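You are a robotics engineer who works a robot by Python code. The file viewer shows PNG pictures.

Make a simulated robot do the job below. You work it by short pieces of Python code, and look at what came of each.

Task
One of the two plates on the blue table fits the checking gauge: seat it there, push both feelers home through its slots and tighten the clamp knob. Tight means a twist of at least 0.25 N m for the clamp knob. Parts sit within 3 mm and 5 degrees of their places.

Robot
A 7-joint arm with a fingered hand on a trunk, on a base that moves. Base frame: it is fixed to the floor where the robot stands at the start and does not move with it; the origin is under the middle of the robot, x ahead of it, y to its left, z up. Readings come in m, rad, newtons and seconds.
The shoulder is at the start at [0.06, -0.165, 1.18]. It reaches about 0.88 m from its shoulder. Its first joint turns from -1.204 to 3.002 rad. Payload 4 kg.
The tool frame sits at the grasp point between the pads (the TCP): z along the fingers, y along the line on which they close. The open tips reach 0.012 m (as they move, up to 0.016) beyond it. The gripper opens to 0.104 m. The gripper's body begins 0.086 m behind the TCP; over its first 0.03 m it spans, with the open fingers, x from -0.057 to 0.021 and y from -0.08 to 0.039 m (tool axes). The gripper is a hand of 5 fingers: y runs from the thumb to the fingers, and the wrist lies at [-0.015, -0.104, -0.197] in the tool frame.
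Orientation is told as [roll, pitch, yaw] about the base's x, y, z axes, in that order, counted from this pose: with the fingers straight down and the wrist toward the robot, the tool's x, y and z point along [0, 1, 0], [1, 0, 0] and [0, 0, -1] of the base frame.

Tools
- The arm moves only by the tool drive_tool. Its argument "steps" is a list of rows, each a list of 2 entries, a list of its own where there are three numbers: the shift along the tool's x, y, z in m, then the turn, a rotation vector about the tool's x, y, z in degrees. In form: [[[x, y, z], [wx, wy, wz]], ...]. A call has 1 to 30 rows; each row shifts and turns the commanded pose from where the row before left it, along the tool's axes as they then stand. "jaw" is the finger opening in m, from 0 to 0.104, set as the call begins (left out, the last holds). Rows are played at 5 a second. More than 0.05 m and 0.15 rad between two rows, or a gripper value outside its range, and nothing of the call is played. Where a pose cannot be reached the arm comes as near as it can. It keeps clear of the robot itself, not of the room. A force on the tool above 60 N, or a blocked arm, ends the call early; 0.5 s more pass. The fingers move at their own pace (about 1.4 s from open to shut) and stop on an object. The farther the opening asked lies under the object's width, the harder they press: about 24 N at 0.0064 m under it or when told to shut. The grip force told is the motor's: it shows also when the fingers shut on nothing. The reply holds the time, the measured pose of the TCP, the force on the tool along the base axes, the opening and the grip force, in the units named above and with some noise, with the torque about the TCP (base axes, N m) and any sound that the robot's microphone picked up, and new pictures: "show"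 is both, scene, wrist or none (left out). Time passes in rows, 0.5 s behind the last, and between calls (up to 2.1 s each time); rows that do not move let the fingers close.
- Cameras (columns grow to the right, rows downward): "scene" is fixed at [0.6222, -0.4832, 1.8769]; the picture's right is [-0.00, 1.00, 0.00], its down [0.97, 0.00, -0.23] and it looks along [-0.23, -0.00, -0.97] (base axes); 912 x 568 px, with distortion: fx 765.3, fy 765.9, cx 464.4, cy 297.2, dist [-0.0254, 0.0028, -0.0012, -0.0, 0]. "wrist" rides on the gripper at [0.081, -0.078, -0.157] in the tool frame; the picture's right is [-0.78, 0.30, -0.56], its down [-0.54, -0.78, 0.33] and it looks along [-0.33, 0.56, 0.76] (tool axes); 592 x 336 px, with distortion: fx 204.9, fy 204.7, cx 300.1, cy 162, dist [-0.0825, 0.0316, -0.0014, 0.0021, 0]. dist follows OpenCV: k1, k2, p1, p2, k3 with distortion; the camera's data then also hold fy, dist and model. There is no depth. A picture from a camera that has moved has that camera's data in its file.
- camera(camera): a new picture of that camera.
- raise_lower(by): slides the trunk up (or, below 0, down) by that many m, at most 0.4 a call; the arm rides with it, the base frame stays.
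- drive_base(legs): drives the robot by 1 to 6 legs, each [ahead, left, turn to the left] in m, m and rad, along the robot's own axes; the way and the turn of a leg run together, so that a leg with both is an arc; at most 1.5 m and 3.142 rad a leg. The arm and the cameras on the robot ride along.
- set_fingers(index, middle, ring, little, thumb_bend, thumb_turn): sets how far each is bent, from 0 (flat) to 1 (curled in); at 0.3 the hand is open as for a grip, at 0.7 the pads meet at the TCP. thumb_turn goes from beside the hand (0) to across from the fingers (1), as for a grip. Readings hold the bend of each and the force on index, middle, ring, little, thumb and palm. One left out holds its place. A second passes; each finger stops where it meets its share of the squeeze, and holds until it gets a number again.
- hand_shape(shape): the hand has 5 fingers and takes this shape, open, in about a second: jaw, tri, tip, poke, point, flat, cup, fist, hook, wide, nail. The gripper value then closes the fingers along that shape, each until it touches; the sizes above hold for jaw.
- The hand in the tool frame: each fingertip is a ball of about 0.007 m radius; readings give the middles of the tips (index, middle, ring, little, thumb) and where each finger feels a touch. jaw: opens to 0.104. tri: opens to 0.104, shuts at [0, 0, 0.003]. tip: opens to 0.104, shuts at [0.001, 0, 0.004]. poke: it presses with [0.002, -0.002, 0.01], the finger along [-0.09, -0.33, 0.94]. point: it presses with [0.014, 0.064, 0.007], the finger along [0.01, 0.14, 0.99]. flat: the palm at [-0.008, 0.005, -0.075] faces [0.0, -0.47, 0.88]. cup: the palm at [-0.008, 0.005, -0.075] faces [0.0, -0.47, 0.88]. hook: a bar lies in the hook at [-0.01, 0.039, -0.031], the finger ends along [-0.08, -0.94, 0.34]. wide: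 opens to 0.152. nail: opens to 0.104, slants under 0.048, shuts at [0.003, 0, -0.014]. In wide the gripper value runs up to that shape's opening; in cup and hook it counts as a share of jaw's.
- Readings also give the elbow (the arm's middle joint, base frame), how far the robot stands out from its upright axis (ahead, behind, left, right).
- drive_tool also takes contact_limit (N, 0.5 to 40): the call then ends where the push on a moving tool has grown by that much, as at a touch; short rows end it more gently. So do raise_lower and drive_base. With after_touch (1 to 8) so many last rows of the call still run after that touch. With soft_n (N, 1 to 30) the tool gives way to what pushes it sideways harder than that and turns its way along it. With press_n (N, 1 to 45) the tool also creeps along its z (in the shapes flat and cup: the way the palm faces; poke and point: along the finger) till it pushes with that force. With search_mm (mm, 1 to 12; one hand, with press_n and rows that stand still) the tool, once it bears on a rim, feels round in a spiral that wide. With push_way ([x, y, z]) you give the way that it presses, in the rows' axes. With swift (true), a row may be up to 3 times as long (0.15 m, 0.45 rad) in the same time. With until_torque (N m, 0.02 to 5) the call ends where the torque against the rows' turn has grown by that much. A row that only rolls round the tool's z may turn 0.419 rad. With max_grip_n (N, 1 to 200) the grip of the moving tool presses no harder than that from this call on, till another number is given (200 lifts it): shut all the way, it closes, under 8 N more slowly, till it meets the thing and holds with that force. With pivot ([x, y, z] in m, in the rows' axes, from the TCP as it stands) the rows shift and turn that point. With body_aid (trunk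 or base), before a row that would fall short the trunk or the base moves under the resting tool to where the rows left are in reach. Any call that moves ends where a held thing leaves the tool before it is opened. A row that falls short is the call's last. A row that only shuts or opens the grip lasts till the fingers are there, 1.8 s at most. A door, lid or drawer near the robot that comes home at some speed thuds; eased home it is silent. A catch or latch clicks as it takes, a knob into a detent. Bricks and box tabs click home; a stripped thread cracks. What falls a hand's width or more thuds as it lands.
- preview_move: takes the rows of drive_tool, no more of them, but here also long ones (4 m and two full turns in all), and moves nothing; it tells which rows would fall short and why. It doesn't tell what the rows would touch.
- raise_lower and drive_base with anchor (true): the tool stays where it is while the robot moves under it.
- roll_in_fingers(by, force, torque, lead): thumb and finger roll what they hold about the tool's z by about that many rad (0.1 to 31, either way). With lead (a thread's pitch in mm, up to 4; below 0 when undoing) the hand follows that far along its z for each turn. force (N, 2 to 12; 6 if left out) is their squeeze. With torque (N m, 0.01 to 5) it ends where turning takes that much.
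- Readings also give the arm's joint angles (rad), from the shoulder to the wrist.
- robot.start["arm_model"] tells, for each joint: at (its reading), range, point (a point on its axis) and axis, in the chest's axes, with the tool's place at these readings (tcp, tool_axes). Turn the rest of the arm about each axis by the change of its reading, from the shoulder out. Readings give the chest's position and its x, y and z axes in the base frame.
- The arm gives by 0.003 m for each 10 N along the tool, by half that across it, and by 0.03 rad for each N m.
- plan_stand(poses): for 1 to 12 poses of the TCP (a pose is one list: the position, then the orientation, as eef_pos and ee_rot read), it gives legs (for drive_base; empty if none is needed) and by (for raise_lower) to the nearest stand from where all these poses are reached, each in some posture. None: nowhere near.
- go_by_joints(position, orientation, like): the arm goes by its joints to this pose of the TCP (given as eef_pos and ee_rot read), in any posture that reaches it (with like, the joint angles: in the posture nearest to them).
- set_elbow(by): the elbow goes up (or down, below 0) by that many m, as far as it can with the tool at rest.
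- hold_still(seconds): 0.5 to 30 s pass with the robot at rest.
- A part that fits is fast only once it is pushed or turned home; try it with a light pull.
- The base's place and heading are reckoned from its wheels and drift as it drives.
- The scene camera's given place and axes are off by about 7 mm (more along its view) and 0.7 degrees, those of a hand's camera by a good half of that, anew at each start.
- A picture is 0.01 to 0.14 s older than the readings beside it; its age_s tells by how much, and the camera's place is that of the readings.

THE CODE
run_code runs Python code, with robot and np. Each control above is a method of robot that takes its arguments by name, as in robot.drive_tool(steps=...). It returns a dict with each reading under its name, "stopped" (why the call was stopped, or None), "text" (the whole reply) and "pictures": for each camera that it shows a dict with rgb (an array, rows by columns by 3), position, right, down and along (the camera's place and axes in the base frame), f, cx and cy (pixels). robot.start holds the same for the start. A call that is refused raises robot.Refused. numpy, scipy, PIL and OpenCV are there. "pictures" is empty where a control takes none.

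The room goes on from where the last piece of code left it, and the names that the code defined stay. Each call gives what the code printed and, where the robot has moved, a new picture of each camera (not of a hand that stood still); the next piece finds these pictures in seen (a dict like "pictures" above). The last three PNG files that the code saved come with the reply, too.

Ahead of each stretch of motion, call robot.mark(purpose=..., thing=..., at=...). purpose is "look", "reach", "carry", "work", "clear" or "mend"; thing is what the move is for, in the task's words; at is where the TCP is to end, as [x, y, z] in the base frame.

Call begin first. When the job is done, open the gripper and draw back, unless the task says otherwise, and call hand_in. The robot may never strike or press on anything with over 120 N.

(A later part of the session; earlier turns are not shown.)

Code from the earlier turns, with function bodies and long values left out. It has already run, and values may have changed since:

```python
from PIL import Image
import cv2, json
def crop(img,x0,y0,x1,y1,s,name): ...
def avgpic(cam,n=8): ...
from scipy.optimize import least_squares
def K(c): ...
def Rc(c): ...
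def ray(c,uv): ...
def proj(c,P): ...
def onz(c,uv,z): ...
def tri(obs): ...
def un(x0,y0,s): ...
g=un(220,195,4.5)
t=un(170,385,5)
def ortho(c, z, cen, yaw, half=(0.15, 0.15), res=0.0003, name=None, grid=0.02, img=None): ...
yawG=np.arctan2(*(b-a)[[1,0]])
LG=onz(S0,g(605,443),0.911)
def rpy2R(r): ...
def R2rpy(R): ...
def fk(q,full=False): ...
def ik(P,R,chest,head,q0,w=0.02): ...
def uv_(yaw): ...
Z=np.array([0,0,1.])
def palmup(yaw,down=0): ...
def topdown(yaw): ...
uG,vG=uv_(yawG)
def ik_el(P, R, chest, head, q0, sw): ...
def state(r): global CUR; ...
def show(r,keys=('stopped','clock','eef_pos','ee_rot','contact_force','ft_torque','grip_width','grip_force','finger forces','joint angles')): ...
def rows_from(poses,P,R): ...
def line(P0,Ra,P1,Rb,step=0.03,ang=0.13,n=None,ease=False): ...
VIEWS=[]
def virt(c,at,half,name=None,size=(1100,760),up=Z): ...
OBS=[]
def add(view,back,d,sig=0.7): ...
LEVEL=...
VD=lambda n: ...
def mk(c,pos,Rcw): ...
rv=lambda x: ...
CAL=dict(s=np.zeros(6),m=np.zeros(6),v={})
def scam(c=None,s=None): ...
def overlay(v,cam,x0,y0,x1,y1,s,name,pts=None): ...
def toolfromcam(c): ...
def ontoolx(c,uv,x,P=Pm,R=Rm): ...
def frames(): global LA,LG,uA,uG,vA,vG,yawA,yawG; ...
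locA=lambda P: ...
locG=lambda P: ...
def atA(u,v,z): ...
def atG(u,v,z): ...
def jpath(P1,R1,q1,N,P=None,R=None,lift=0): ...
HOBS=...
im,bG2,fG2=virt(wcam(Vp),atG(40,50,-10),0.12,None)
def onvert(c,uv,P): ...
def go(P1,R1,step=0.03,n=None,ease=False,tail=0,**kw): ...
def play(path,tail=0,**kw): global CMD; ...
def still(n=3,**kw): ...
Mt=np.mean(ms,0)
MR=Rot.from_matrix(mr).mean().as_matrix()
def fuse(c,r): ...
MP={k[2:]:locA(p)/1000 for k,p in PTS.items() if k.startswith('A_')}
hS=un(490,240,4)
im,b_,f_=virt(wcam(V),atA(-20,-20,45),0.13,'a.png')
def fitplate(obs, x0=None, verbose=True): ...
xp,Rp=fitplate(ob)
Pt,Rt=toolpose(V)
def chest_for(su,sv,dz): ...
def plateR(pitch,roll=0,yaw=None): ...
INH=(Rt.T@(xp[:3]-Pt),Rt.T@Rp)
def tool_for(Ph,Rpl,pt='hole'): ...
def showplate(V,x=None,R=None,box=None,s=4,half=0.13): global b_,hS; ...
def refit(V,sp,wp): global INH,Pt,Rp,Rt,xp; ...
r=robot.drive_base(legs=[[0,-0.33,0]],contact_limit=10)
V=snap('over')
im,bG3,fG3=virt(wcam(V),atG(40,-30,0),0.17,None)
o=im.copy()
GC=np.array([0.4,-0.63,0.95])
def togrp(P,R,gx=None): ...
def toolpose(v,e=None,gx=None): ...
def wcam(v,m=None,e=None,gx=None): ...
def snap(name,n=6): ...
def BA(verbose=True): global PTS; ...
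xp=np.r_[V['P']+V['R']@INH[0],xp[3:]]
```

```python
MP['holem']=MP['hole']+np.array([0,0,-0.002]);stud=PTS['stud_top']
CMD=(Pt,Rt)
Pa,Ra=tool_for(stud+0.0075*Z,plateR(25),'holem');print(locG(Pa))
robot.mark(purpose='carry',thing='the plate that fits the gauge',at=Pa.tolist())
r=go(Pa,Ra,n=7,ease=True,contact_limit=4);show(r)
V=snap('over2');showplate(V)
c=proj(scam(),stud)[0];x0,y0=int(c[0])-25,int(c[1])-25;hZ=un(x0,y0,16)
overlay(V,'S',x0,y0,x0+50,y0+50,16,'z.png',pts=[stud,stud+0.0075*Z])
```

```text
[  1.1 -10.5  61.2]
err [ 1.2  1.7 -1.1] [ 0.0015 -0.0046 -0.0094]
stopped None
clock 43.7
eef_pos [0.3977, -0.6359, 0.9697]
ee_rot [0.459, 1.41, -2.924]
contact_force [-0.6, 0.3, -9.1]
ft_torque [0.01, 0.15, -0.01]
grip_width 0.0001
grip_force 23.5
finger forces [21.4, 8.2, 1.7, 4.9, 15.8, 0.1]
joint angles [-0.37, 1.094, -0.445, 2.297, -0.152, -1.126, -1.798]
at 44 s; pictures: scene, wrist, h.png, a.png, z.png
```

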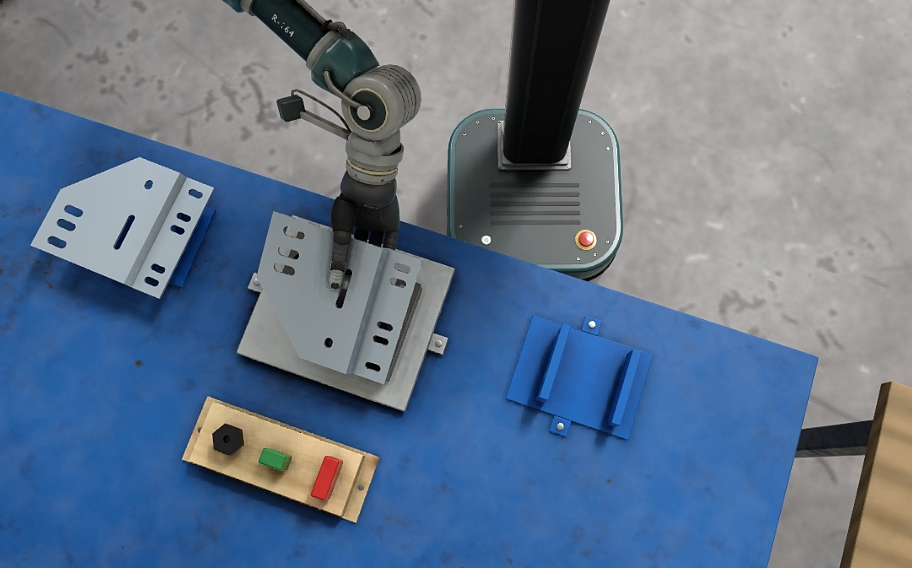

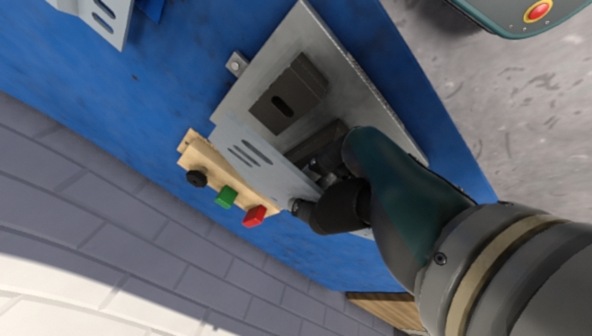

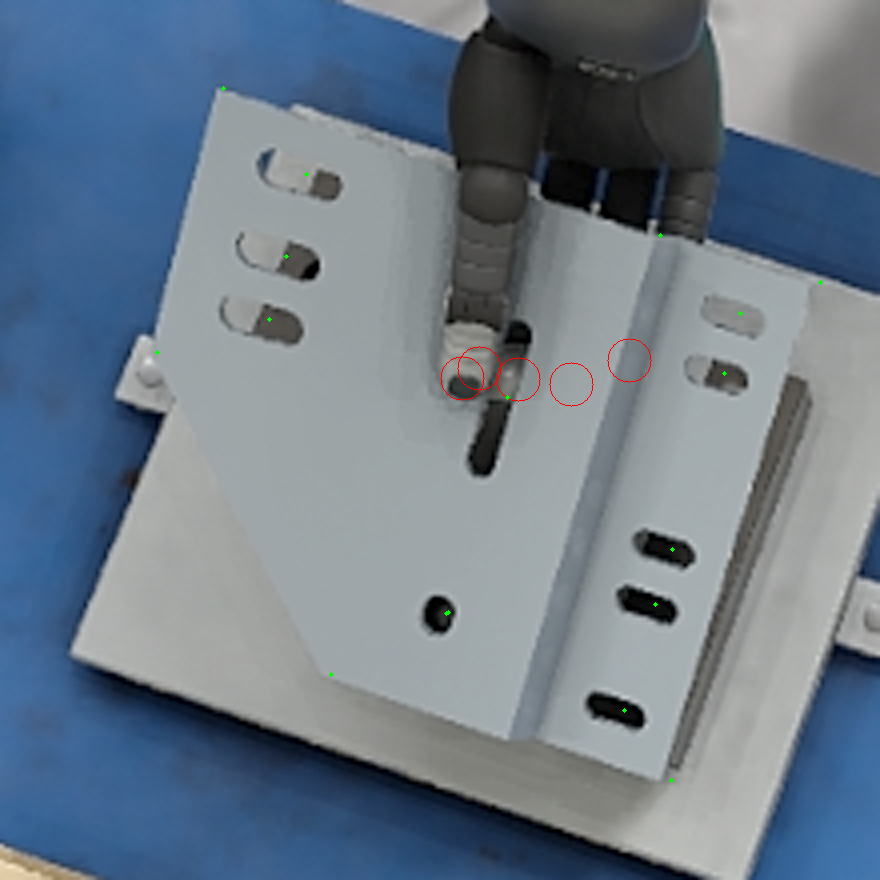

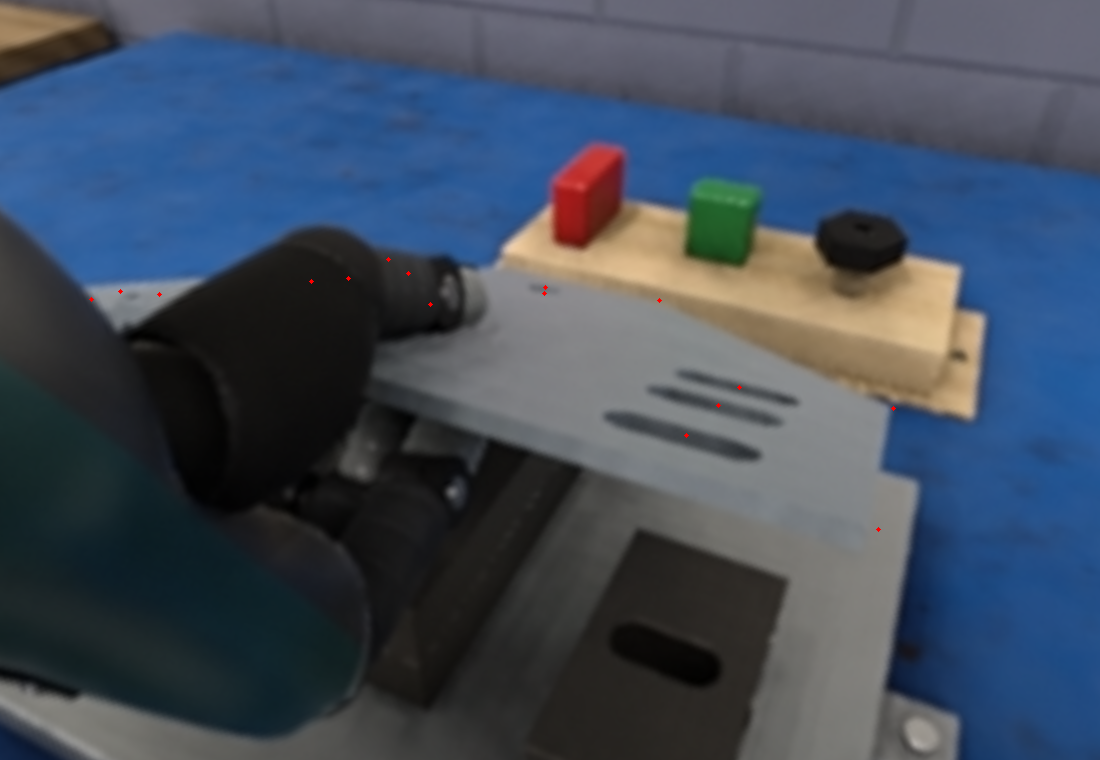

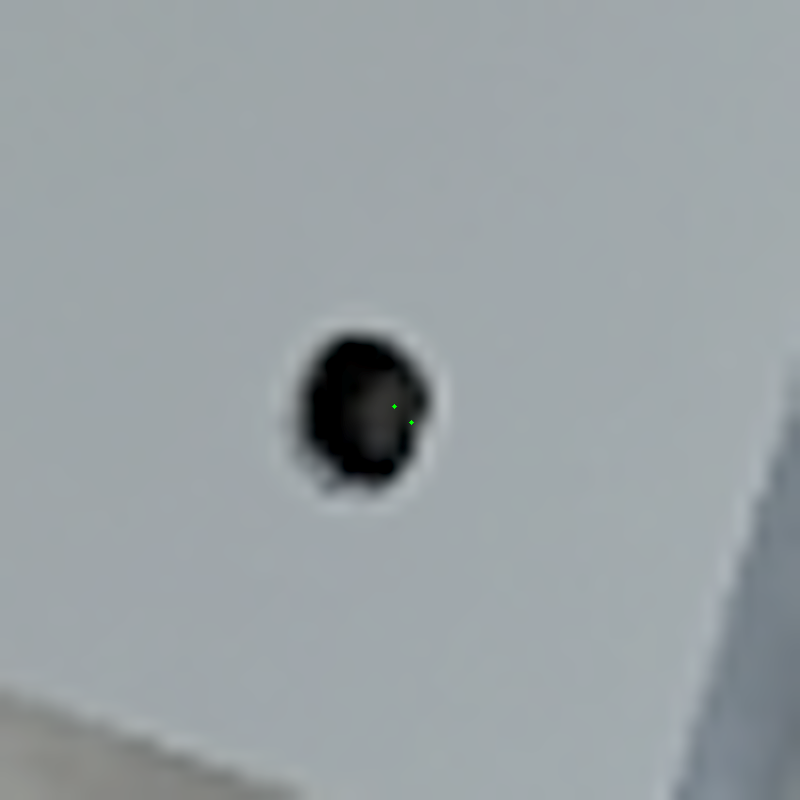

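```python
add('over2',b_,dict(B1_fl=(637,529),B1_fr=(788,578),G_slot=(666,654),G_fr=(919,483),T_bnr=(976,418),T_nr=(947,352),T_fr=(962,266),T_bfr=(987,315),G_boltR=(921,735),T_nl=(503,248)),0.6)
BA()
refit(V,dict(tl=(218,88),bl=(325,675),br=(661,780),hole=(439,614),s1=(300,174),s2=(278,256),s3=(262,321),f1=(733,317),f2=(716,374),f3=(664,549),f4=(647,605),f5=(616,710)),dict(l=(888,409),hole=(544,290),s1=(683,436),s2=(716,407),s3=(739,388)))
stud=PTS['stud_top'];hm=xp[:3]+Rp@MP['holem'];print('hole mid',locG(hm),'direct',locG(onz(scam(),hZ(365,412),hm[2])),'stud',locG(stud),'tool',locG(Pt))
```

```text
cost 42.35909932762561 232
s [-0.0029  0.0011 -0.0033 -0.0044 -0.0111 -0.0124]
m [ 0.0039 -0.0034 -0.0058 -0.0071 -0.0039  0.0102] [0.0007 0.0007 0.0008 0.0019 0.0027 0.0026]
g [-0.0013 -0.0021 -0.0001  0.0001  0.0002  0.0028] [0.0013 0.0014 0.0005 0.001  0.001  0.0035]
over2 [ 0.0003 -0.0007  0.0002 -0.0005  0.0002  0.0005]
[('b2_nl', 'mid', [0.0, -1.1]), ('T_nr', 'over', [-1.1, 0.5]), ('handS', 'mid', [1.2, -0.5]), ('handS', 'start', [-1.3, -0.6])]
LG [ 0.3989 -0.6273  0.9095] -19.185410068908975
origin [ 0.4065 -0.6311  0.9695] roll,pitch,yaw [  0.1445  25.2645 -19.8143] sd [0.2409 0.1751 0.7934] [0.6932 0.4968 0.1639] rms 0.8960462784373986
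[[-0.2, -0.0], [-0.5, -0.8], [1.3, 0.6], [0.1, -0.1], [0.1, 0.2], [1.0, -0.0], [0.3, -1.1], [0.7, -0.9], [0.9, 0.5], [0.7, 0.9], [0.8, 0.5], [0.2, 0.4], [-2.3, -2.2], [-1.5, -0.1], [-1.5, -0.2], [-1.4, -0.2], [-0.4, -0.6]]
tool in plate [ -6.7286 -10.0086  -2.1066]
tl [ -49.8 -109.9   86.6]
l [  27.4 -111.    50.2]
bl [101.3 -32.4  16. ]
br [98.1 78.4  7.8]
tr [-51.3  79.9  78.2]
hole [73.3 -2.  29.4]
f2 [-19.2  59.5  62.9]
hole mid [72.4 -1.9 27.6] direct [73.4 -2.4 27.6] stud [72.3 -0.3 20.4] tool [  1.3 -11.   60.9]
at 44 s; pictures: none, as the robot has not moved
```

```python
CMD=(Pt,Rt);d=onz(scam(),hZ(365,412),hm[2])-hm
INH=(Rt.T@(xp[:3]+d*0.5-Pt),INH[1])
def hp(z,pitch,du=0): 
    p=stud.copy();p[2]=LG[2]+z/1000;return tool_for(p+uG*du/1000,plateR(pitch),'holem')
path=[hp(z,p) for z,p in((27.3,25.3),(26.5,25.3),(24.5,25.3),(22.5,25.3),(20.5,25.3),(18.5,25.5),(16.5,26),(14.5,26.5),(13,26.8),(12,27))]
robot.mark(purpose='carry',thing='the plate that fits the gauge',at=path[-1][0].tolist())
r=play(path,contact_limit=3);show(r);print(r.get('touch'))
V=snap('hook');showplate(V)
overlay(V,'S',x0,y0,x0+50,y0+50,16,'z.png',pts=[stud])
```

```text
err [0.7 2.8 0.5] [0.0015 0.0019 0.0056]
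stopped None
clock 46.0
eef_pos [0.3981, -0.6345, 0.9575]
ee_rot [0.375, 1.38, -2.985]
contact_force [0.2, 0.3, -8.0]
ft_torque [-0.01, 0.15, 0.03]
grip_width 0.0001
grip_force 24.2
finger forces [21.2, 8.2, 1.2, 4.4, 15.1, 0.0]
joint angles [-0.354, 1.098, -0.463, 2.265, -0.117, -1.089, -1.819]
[[0.0065, 0.0059, 0.0058], [-0.0075, 0.0031, 0.0029], [-0.0256, 0.0013, 0.0023], [-0.0453, 0.0024, -0.0065], [0.0, -0.0006, 0.0011]]
at 46 s; pictures: scene, wrist, h.png, a.png, z.png
```

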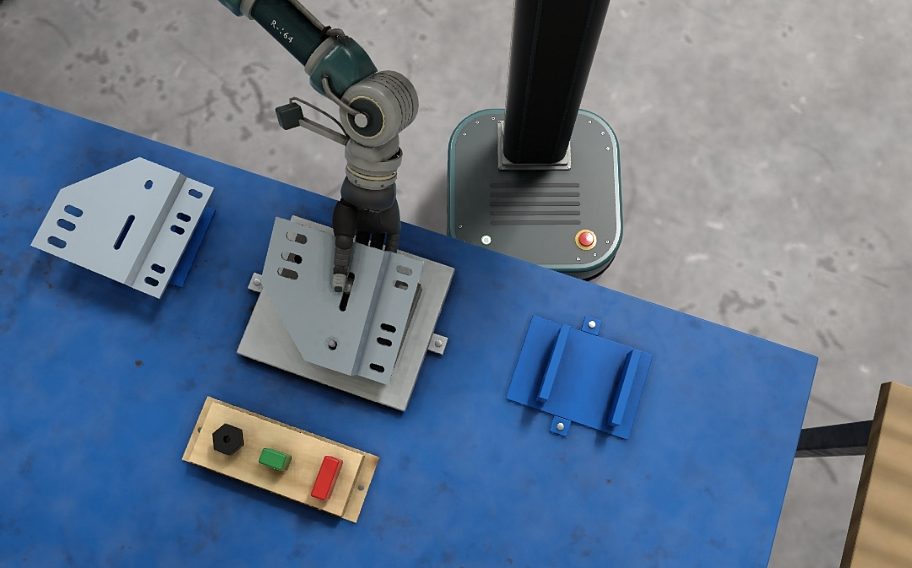

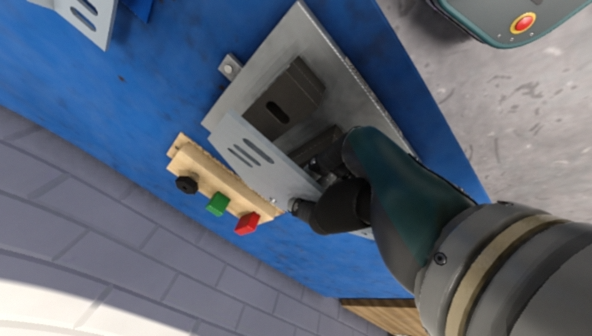

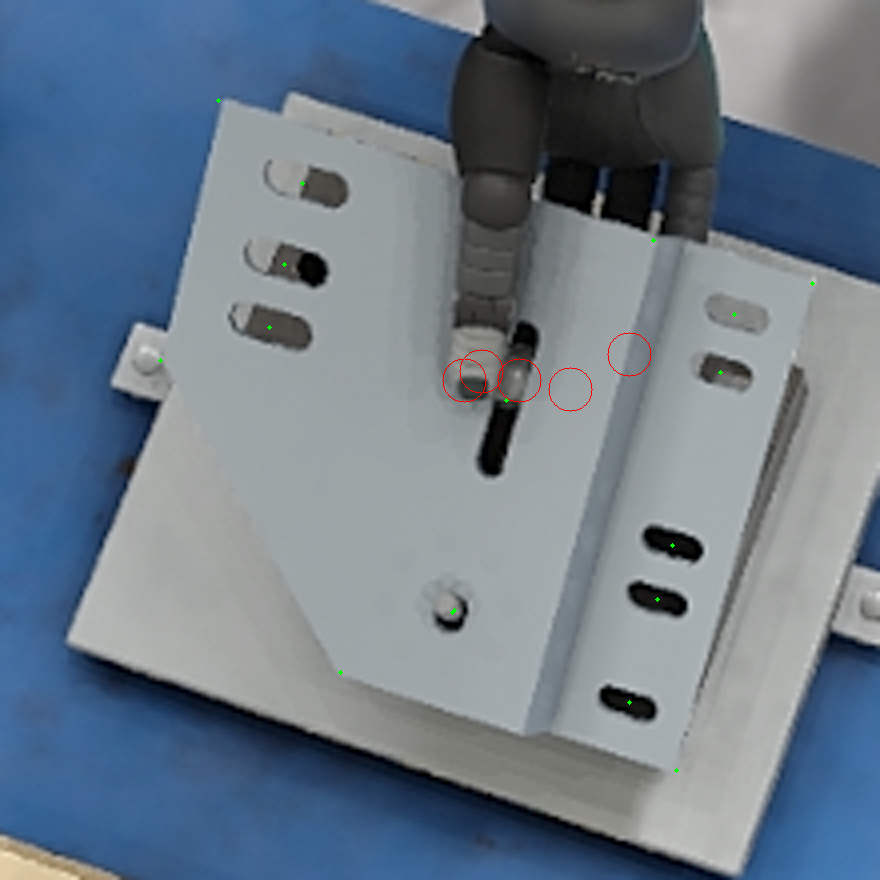

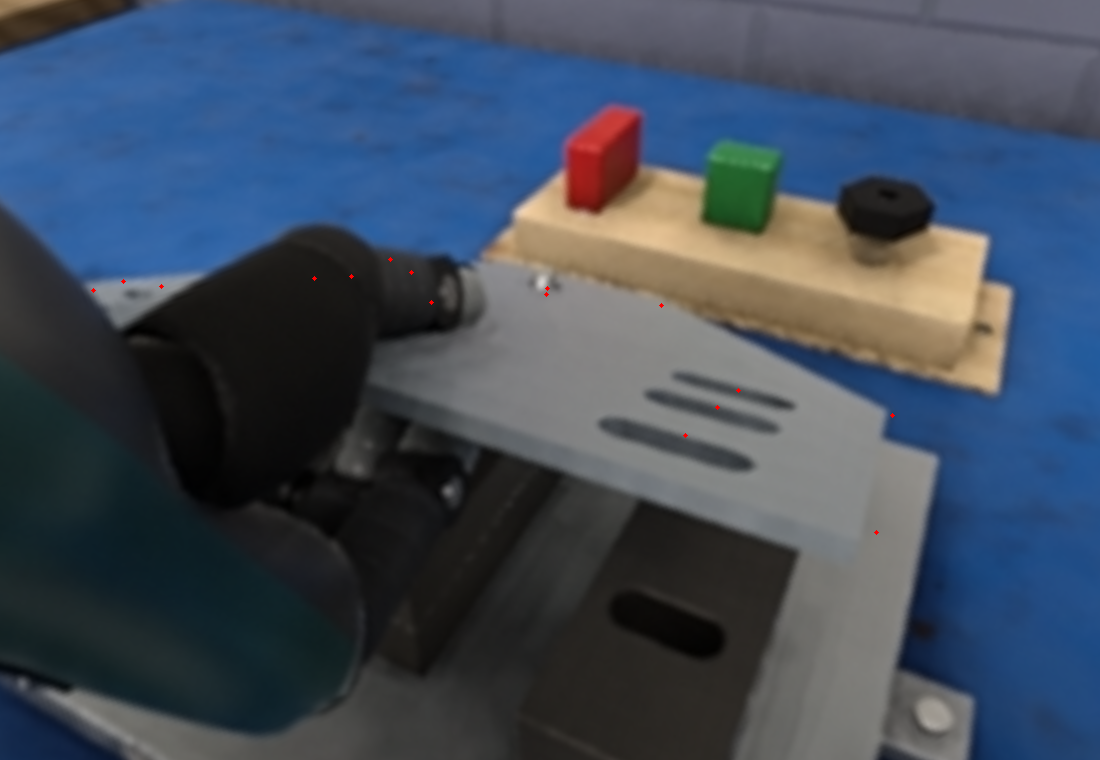

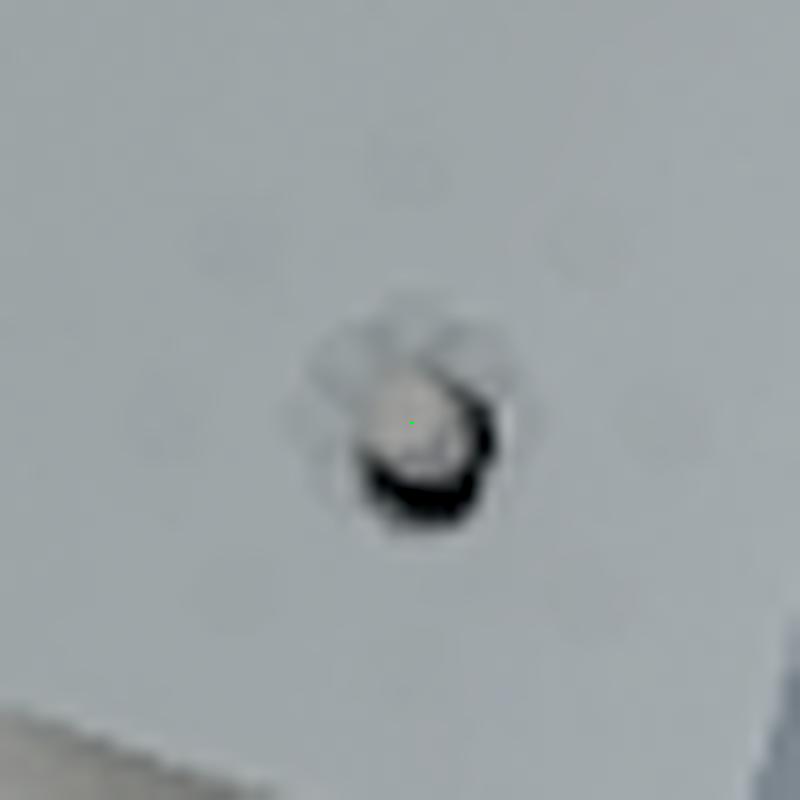

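```python
add('hook',b_,dict(G_slot=(667,624),G_fr=(939,457),T_bnr=(999,394),T_nr=(971,320),T_fr=(989,237),T_bfr=(1012,288),G_boltR=(935,715),T_nl=(513,215),B1_nl=(521,709)),0.6)
BA()
refit(V,dict(tl=(222,98),bl=(340,673),br=(676,771),hole=(450,611),s1=(306,182),s2=(286,262),s3=(271,326),f1=(737,313),f2=(725,372),f3=(673,544),f4=(658,599),f5=(628,703)),dict(l=(886,412),hole=(545,286),s1=(676,444),s2=(712,411),s3=(734,390)))
def under(u,v,zn):
    # height of plate underside (plane n=zn) above gauge point (u,v)
    o=atG(u,v,0);n=Rp[:,2];return ((xp[:3]+n*zn-o)@n/n[2])*1000
print('gap at far edges',under(89,-17,-0.004),under(89,18,-0.004),under(88.6,45,-0.0146)+10.6,under(88.6,76,-0.0146)+10.6,'tool',locG(Pt))
print('PIP',locG(Pt+Rt@np.array([-0.01,0.039,-0.031])),'open',locG(Pt+Rt@np.array([-0.01,0.0435,-0.03])),'pitch',np.degrees(np.arcsin(-Rt[2,2])),'roll',np.degrees(np.arcsin(Rt[2,0])))
for tp in CUR['fingertips']:print(Rp.T@(Pt+Rt@np.array(tp)-xp[:3])*1000)
```

```text
cost 47.2302795165225 250
s [-0.003   0.0014 -0.0034 -0.0048 -0.0111 -0.0128]
m [ 0.0039 -0.0032 -0.0059 -0.0066 -0.0035  0.0109] [0.0007 0.0007 0.0008 0.0019 0.0027 0.0026]
g [-0.0018 -0.0022 -0.      0.0001  0.0001  0.0028] [0.0012 0.0014 0.0005 0.001  0.001  0.0033]
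hook [-0.0002 -0.     -0.0001  0.0002 -0.0007  0.    ]
[('b2_nl', 'mid', [0.0, -1.2]), ('B1_nl', 'over', [0.1, 1.1]), ('T_nr', 'over', [-1.2, 0.7]), ('handS', 'mid', [1.2, -0.4]), ('handS', 'start', [-1.3, -0.6])]
LG [ 0.3988 -0.6274  0.9094] -19.224399571412253
origin [ 0.407  -0.6295  0.9552] roll,pitch,yaw [ -0.5538  25.5405 -18.8283] sd [0.2163 0.1657 0.7453] [0.6124 0.4265 0.1516] rms 0.631636222174861
[[0.6, 0.1], [-0.5, -0.0], [-0.1, 0.1], [1.3, 0.4], [0.3, -0.2], [0.9, 0.3], [0.4, -0.5], [0.6, -0.2], [-1.5, -0.5], [0.6, 0.4], [0.2, 0.2], [0.4, -0.0], [-1.7, -0.9], [-0.7, -0.2], [-1.0, 0.1], [-0.4, 0.1], [-0.3, -0.7]]
tool in plate [ -7.3084 -10.4922  -1.1148]
tl [ -47.1 -109.2   73.8]
l [  29.9 -108.9   37. ]
bl [101.8 -29.    1.6]
br [96.  81.6 -7.8]
tr [-53.1  80.5  63.3]
hole [73.1  0.9 14.8]
f2 [-20.6  60.6  48.1]
gap at far edges 3.0287351595101133 2.5382002186397914 1.2023398317078318 0.7678660269369679 tool [ 1.5 -9.9 47.9]
PIP [-36.6  -7.   14.4] open [-36.4  -7.3   9.8] pitch 10.13163598575972 roll 3.9843067862303525
[  0.6502 -17.1617  -8.1004]
[-5.6995  0.3078 -5.101 ]
[-7.0292 15.6008 -9.2538]
[-22.3076  29.9339 -13.1231]
[-7.3507 -9.8085  4.4485]
at 46 s; pictures: none, as the robot has not moved
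```

```python
CMD=(Pt,Rt);piv=np.array([0,0.004,0.004]);C0=Pt+Rt@piv
yawT=np.arctan2(Rt[1,2],Rt[0,2]);print(np.degrees(yawT))
def handR(pitch,roll=0,yaw=None):
    return palmup(yawG if yaw is None else yaw,np.radians(pitch))@rv([0,0,-np.radians(roll)])
R2=handR(20,1.0,yawT);print('roll',np.degrees(np.arcsin(R2[2,0])))
path=[(c-rr@piv,rr) for c,rr in line(C0,Rt,C0-0.001*Z,R2,n=6,ease=True)]
r=play(path,contact_limit=8);show(r);print(r.get('touch'))
if not r['stopped']:
    r=still(4,jaw=0.007);print(r['text'])
V=snap('rest');showplate(V,xp,Rp)
```

```text
-12.683148393390647
roll 0.9396870394440202
err [ 1.8  1.7 -0.1] [-0.0097 -0.0002 -0.0026]
stopped None
clock 47.5
eef_pos [0.3995, -0.6358, 0.9568]
ee_rot [0.076, 1.223, 2.995]
contact_force [0.6, 0.2, -7.0]
ft_torque [-0.06, 0.01, 0.03]
grip_width 0.0001
grip_force 24.1
finger forces [18.3, 1.9, 1.6, 3.8, 17.3, 0.0]
joint angles [-0.257, 1.164, -0.454, 2.281, 0.209, -1.133, -1.899]
[[0.0055, 0.0036, 0.0055], [-0.0066, 0.0028, 0.0035], [-0.0273, 0.001, 0.0023], [-0.0459, 0.002, -0.0074], [-0.0013, -0.0017, 0.002]]
clock: 49.4
eef_pos: [0.3987, -0.6351, 0.9547]
ee_rot: [0.054, 1.219, 2.97]
contact_force: [-1.8, 0.7, -7.1]
mean force: [-1.76, 0.84, -6.31]
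ft_torque: [-0.05, 0.03, 0.06]
grip_width: 0.0062
grip_force: 0.1
shape: jaw
bend: [0.64, 0.68, 0.67, 0.7, 0.67, 1.0]
finger forces: [4.0, 1.7, 1.9, 1.4, 0.1, 0.1]
fingertips: [[0.0064, 0.0132, 0.005], [-0.0121, 0.0103, 0.0043], [-0.0269, 0.0108, 0.0015], [-0.0418, 0.0096, -0.0124], [0.0001, -0.0085, 0.0018]]
touch: [[0.0069, 0.008, 0.0049], [-0.0071, 0.0067, 0.0031], [-0.0258, 0.006, 0.001], [-0.0453, 0.0057, -0.0119], -]
joint angles: [-0.258, 1.162, -0.454, 2.276, 0.215, -1.127, -1.894]
elbow: [0.0377, -0.8009, 1.204]
joints allow a turn about the tool's z of: [5.236, -1.92]
trunk travel left (down, up): [-0.844, 0.066]
robot x, y, heading: [-0.0018, -0.322, 0.0]
stands out: [0.417, 0.24, 0.24, 0.557]
chest position: [0.0008, -0.333, 1.3497]
chest axes: [[1.0, -0.0015, -0.001], [0.0015, 1.0, 0.0037], [0.001, -0.0037, 1.0]]
at 49 s; pictures: scene, wrist, h.png, a.png
```

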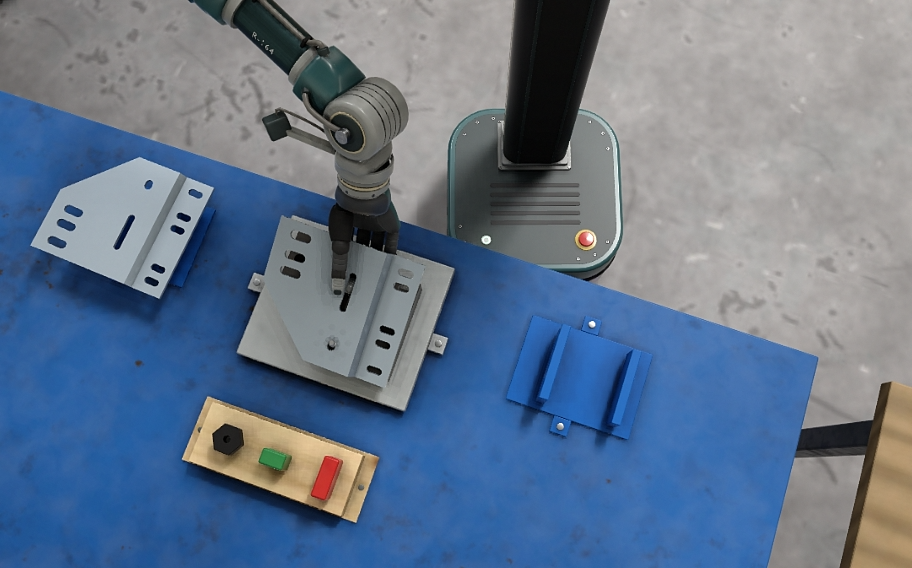

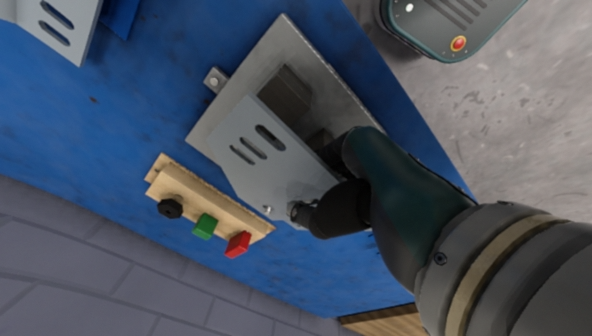

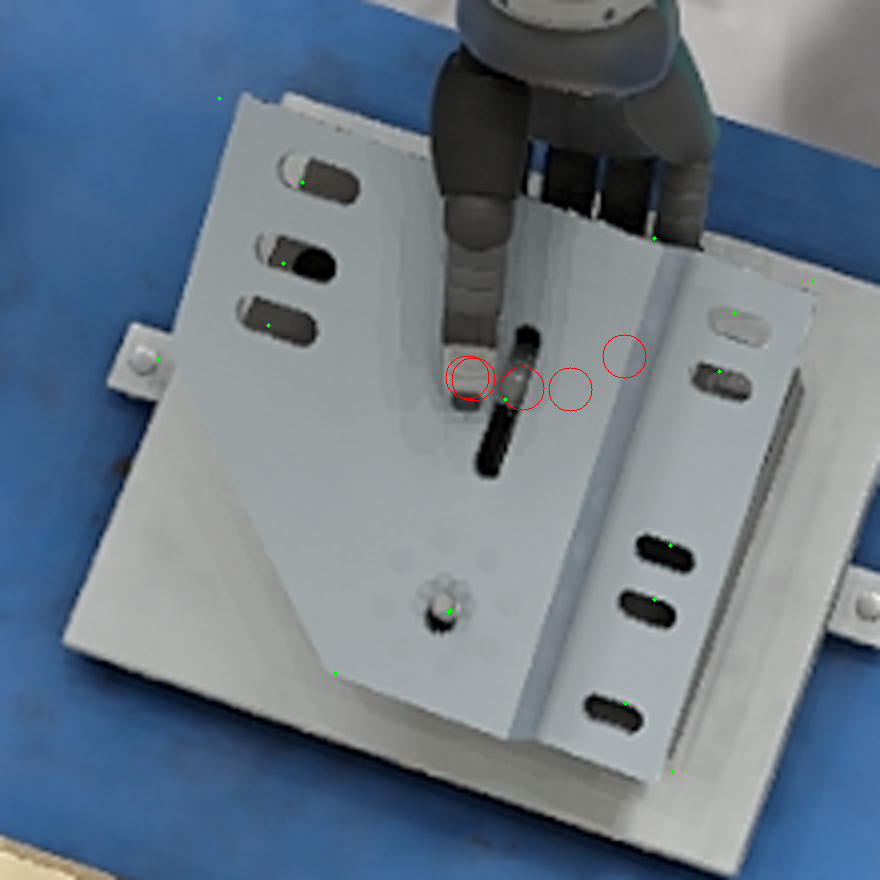

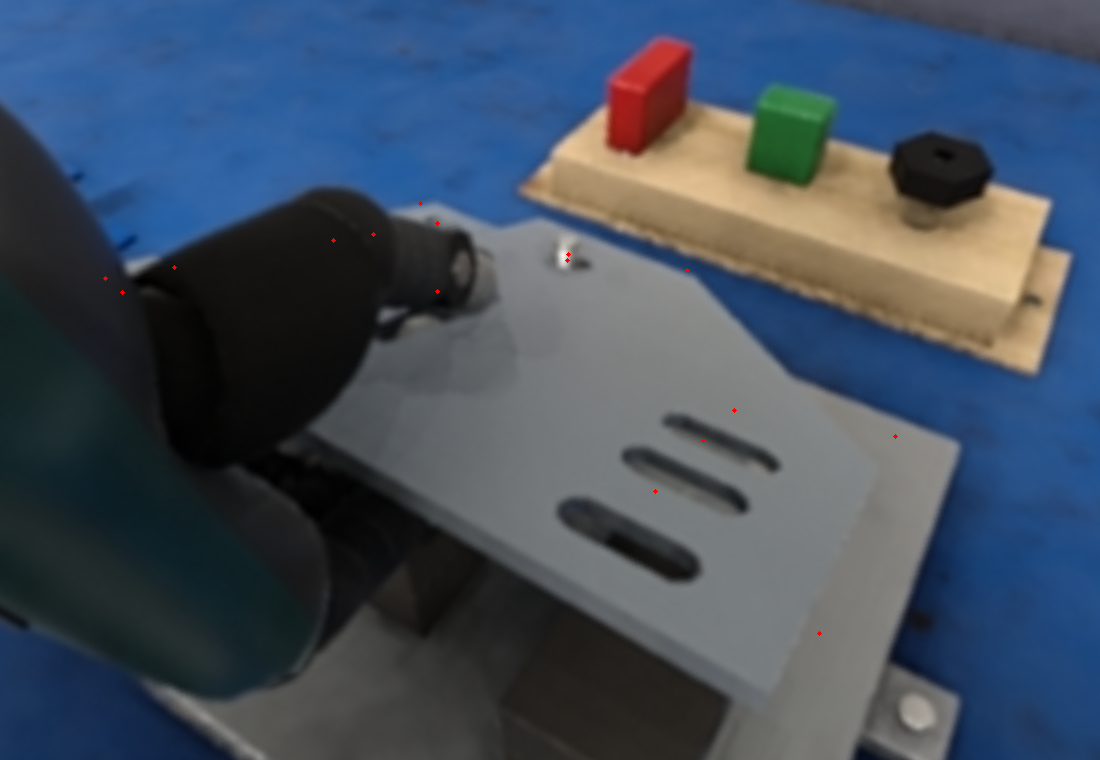

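```python
add('rest',b_,dict(G_fr=(962,444),T_bnr=(1036,376),T_nr=(1012,306),T_fr=(1050,202),T_bfr=(1072,254),G_boltR=(915,712),T_nl=(551,157),T_bnl=(519,190),B1_nl=(501,704)),0.6)
BA(False)
refit(V,dict(tl=(245,92),bl=(333,675),br=(653,783),hole=(440,616),s1=(319,177),s2=(296,257),s3=(277,321),f1=(739,326),f2=(723,382),f3=(665,554),f4=(648,609),f5=(614,712)),dict(l=(879,464),tl=(772,696),bl=(692,278),s1=(629,540),s2=(686,479),s3=(722,442)))
print('gap at far edges',under(89,-17,-0.004),under(89,18,-0.004),under(88.6,45,-0.0146)+10.6,under(88.6,76,-0.0146)+10.6,'tool',locG(Pt))
for tp in CUR['fingertips']:print(Rp.T@(Pt+Rt@np.array(tp)-xp[:3])*1000,locG(Pt+Rt@np.array(tp)))
```

```text
origin [ 0.4063 -0.6293  0.9487] roll,pitch,yaw [  0.0401  22.4916 -20.8264] sd [0.2563 0.1524 1.1127] [0.8385 0.4912 0.1729] rms 1.2395165449567733
[[-2.3, 0.4], [-4.1, -2.4], [2.9, 0.4], [1.3, -1.7], [0.2, 0.8], [0.2, 0.6], [0.3, -0.6], [0.7, -0.9], [-0.5, 0.3], [0.7, 0.5], [-0.0, 0.2], [-0.3, 0.6], [-1.2, -2.4], [0.0, -0.2], [-1.4, 0.2], [-0.2, 0.6], [0.4, 0.1], [0.2, -0.2]]
tool in plate [ -7.2451 -10.9186   3.8298]
tl [ -53.4 -107.1   63.3]
l [  25.3 -109.5   30.6]
bl [102.1 -32.2  -0.1]
br [101.1  78.6  -8.7]
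tr [-51.5  82.7  54.4]
hole [73.9 -1.3 11.9]
f2 [-19.   61.7  40.7]
gap at far edges 1.106400598178082 1.5372173002629694 1.1624453666661942 1.54402587422706 tool [  2.2 -10.   45.6]
[ -0.8543 -17.49    -8.6672] [  3.1 -16.6  31.6]
[-4.0076  0.9188 -7.1423] [ 1.3  1.8 34.2]
[-8.6146 15.1697 -8.8203] [-3.2 16.2 34.4]
[-24.3152  28.207   -9.2454] [-17.5  29.7  40.1]
[ -5.8566 -10.2188  12.3786] [ 6.8 -9.5 53. ]
at 49 s; pictures: none, as the robot has not moved
```

```python
CMD=(Pt,Rt);l=locG(Pt)
P2=atG(l[0]-22,l[1]-0.5,l[2]-1);R2=handR(20,1.0,yawT-np.radians(2))
robot.mark(purpose='carry',thing='the plate that fits the gauge',at=P2.tolist())
r=go(P2,R2,n=9,ease=True,contact_limit=14);show(r);print(r.get('touch'),r['fingertips'])
V=snap('slide1');showplate(V,xp,Rp)
```

```text
err [2.  3.7 0.8] [-0.0012  0.0026 -0.0031]
stopped None
clock 51.8
eef_pos [0.3786, -0.6271, 0.9548]
ee_rot [0.053, 1.219, 2.938]
contact_force [0.1, 0.1, -6.1]
ft_torque [-0.04, 0.0, 0.02]
grip_width 0.006
grip_force 0.1
finger forces [3.1, 1.1, 1.2, 0.2, 0.0, 0.1]
joint angles [-0.311, 1.155, -0.457, 2.325, 0.145, -1.169, -1.829]
[[0.0057, 0.0066, 0.0049], [-0.0113, 0.0061, 0.003], [-0.0275, 0.0045, 0.0005], None, None] [[0.0057, 0.0123, 0.0045], [-0.011, 0.0106, 0.0037], [-0.0279, 0.0098, 0.0005], [-0.0412, 0.0101, -0.0139], [0.0001, -0.0085, 0.0018]]
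at 52 s; pictures: scene, wrist, h.png, a.png
```

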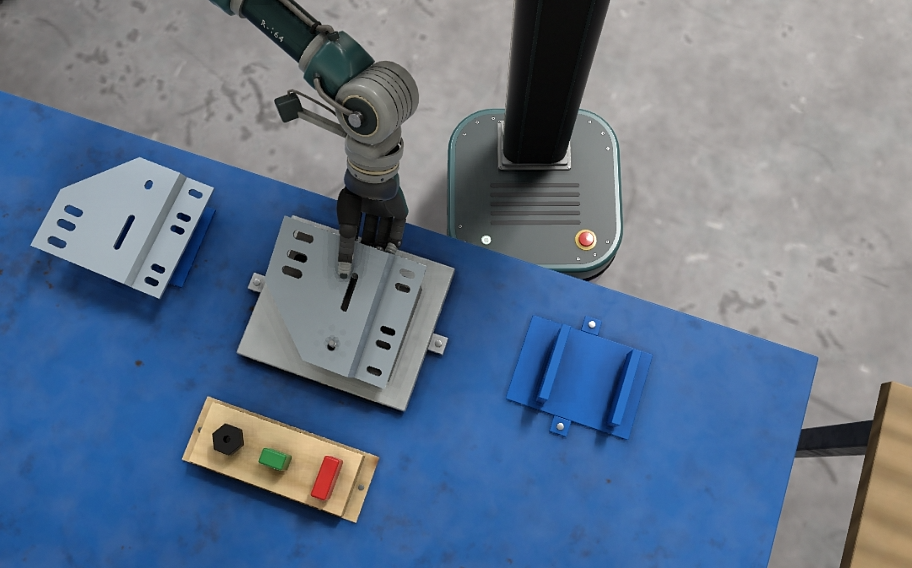

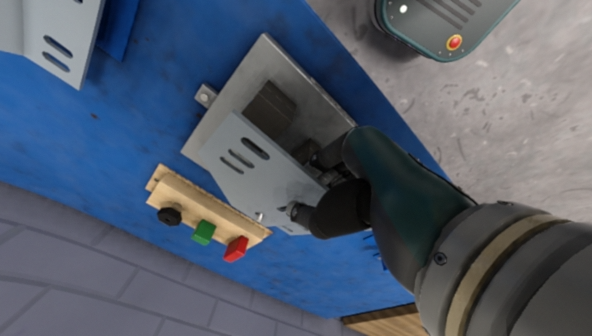

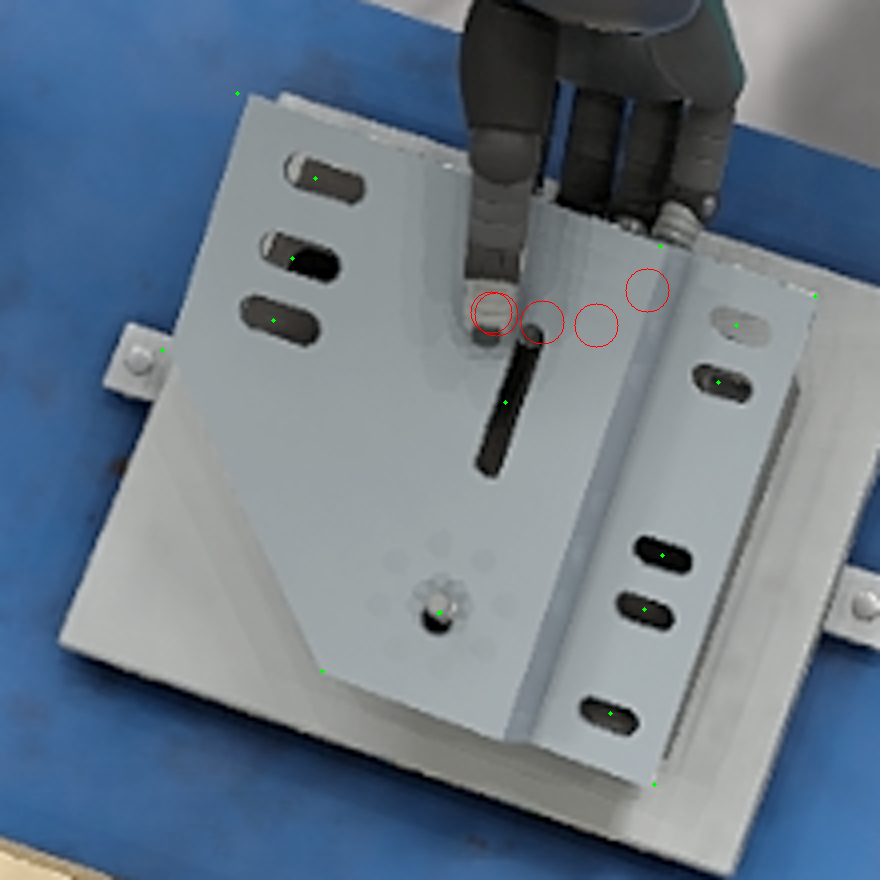

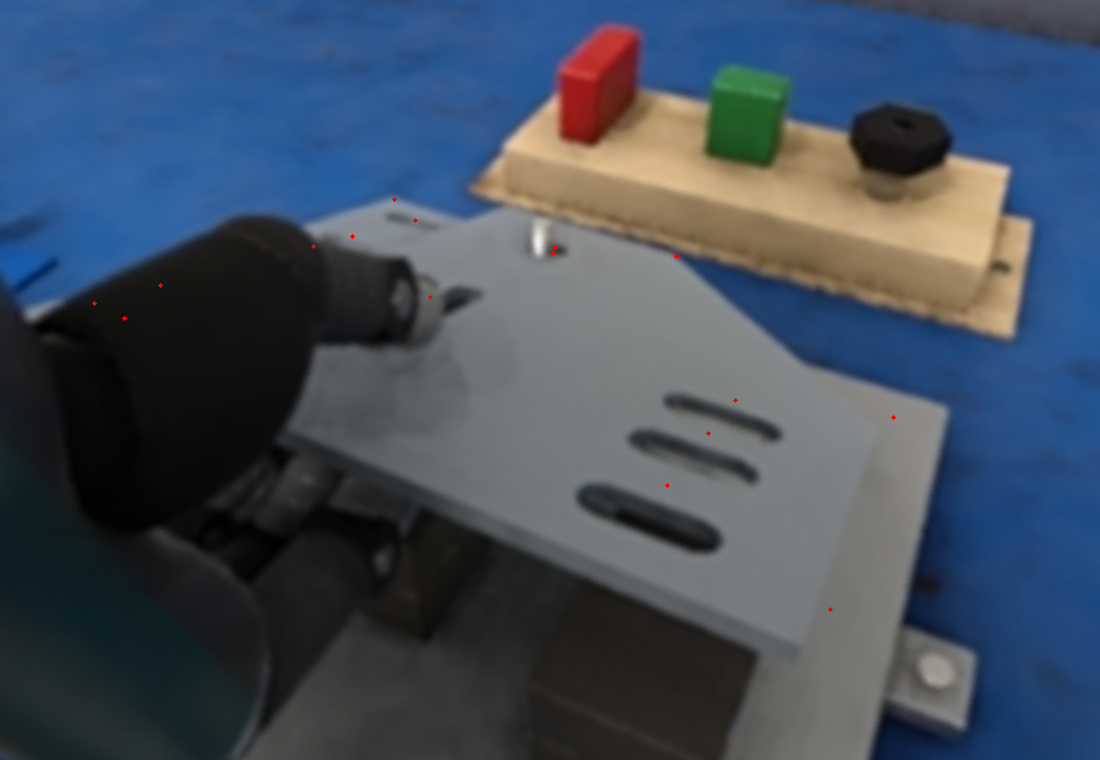

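```python
l=locG(toolpose(V)[0]);print(l,locG(CMD[0]))
lc=locG(CMD[0])
P2=atG(lc[0]-22,lc[1]-4,lc[2]-3);R2=handR(19,1.0,yawG+np.radians(1.5))
robot.mark(purpose='carry',thing='the plate that fits the gauge',at=P2.tolist())
r=go(P2,R2,n=9,ease=True,contact_limit=14);show(r);print(r.get('touch'),r['fingertips'])
V=snap('slide2');showplate(V,xp,Rp)
```

```text
[-19.6  -9.   46. ] [-19.8 -10.5  44.6]
err [ 2.4  2.2 -0.1] [-0.0052  0.0011 -0.0052]
stopped None
clock 54.2
eef_pos [0.3569, -0.6251, 0.9509]
ee_rot [0.067, 1.239, 2.896]
contact_force [-0.6, -0.5, -4.7]
ft_torque [-0.08, 0.01, -0.01]
grip_width 0.006
grip_force 0.1
finger forces [0.7, 1.9, 1.0, 0.9, 0.0, 0.1]
joint angles [-0.374, 1.124, -0.469, 2.36, 0.033, -1.222, -1.749]
[[0.0057, 0.0061, 0.0048], [-0.0119, 0.005, 0.0042], [-0.0271, 0.0049, 0.001], [-0.0403, 0.005, -0.0125], None] [[0.0057, 0.0123, 0.0045], [-0.011, 0.0106, 0.0037], [-0.0287, 0.0115, 0.0012], [-0.0408, 0.011, -0.0117], [0.0001, -0.0085, 0.0018]]
at 54 s; pictures: scene, wrist, h.png, a.png
```

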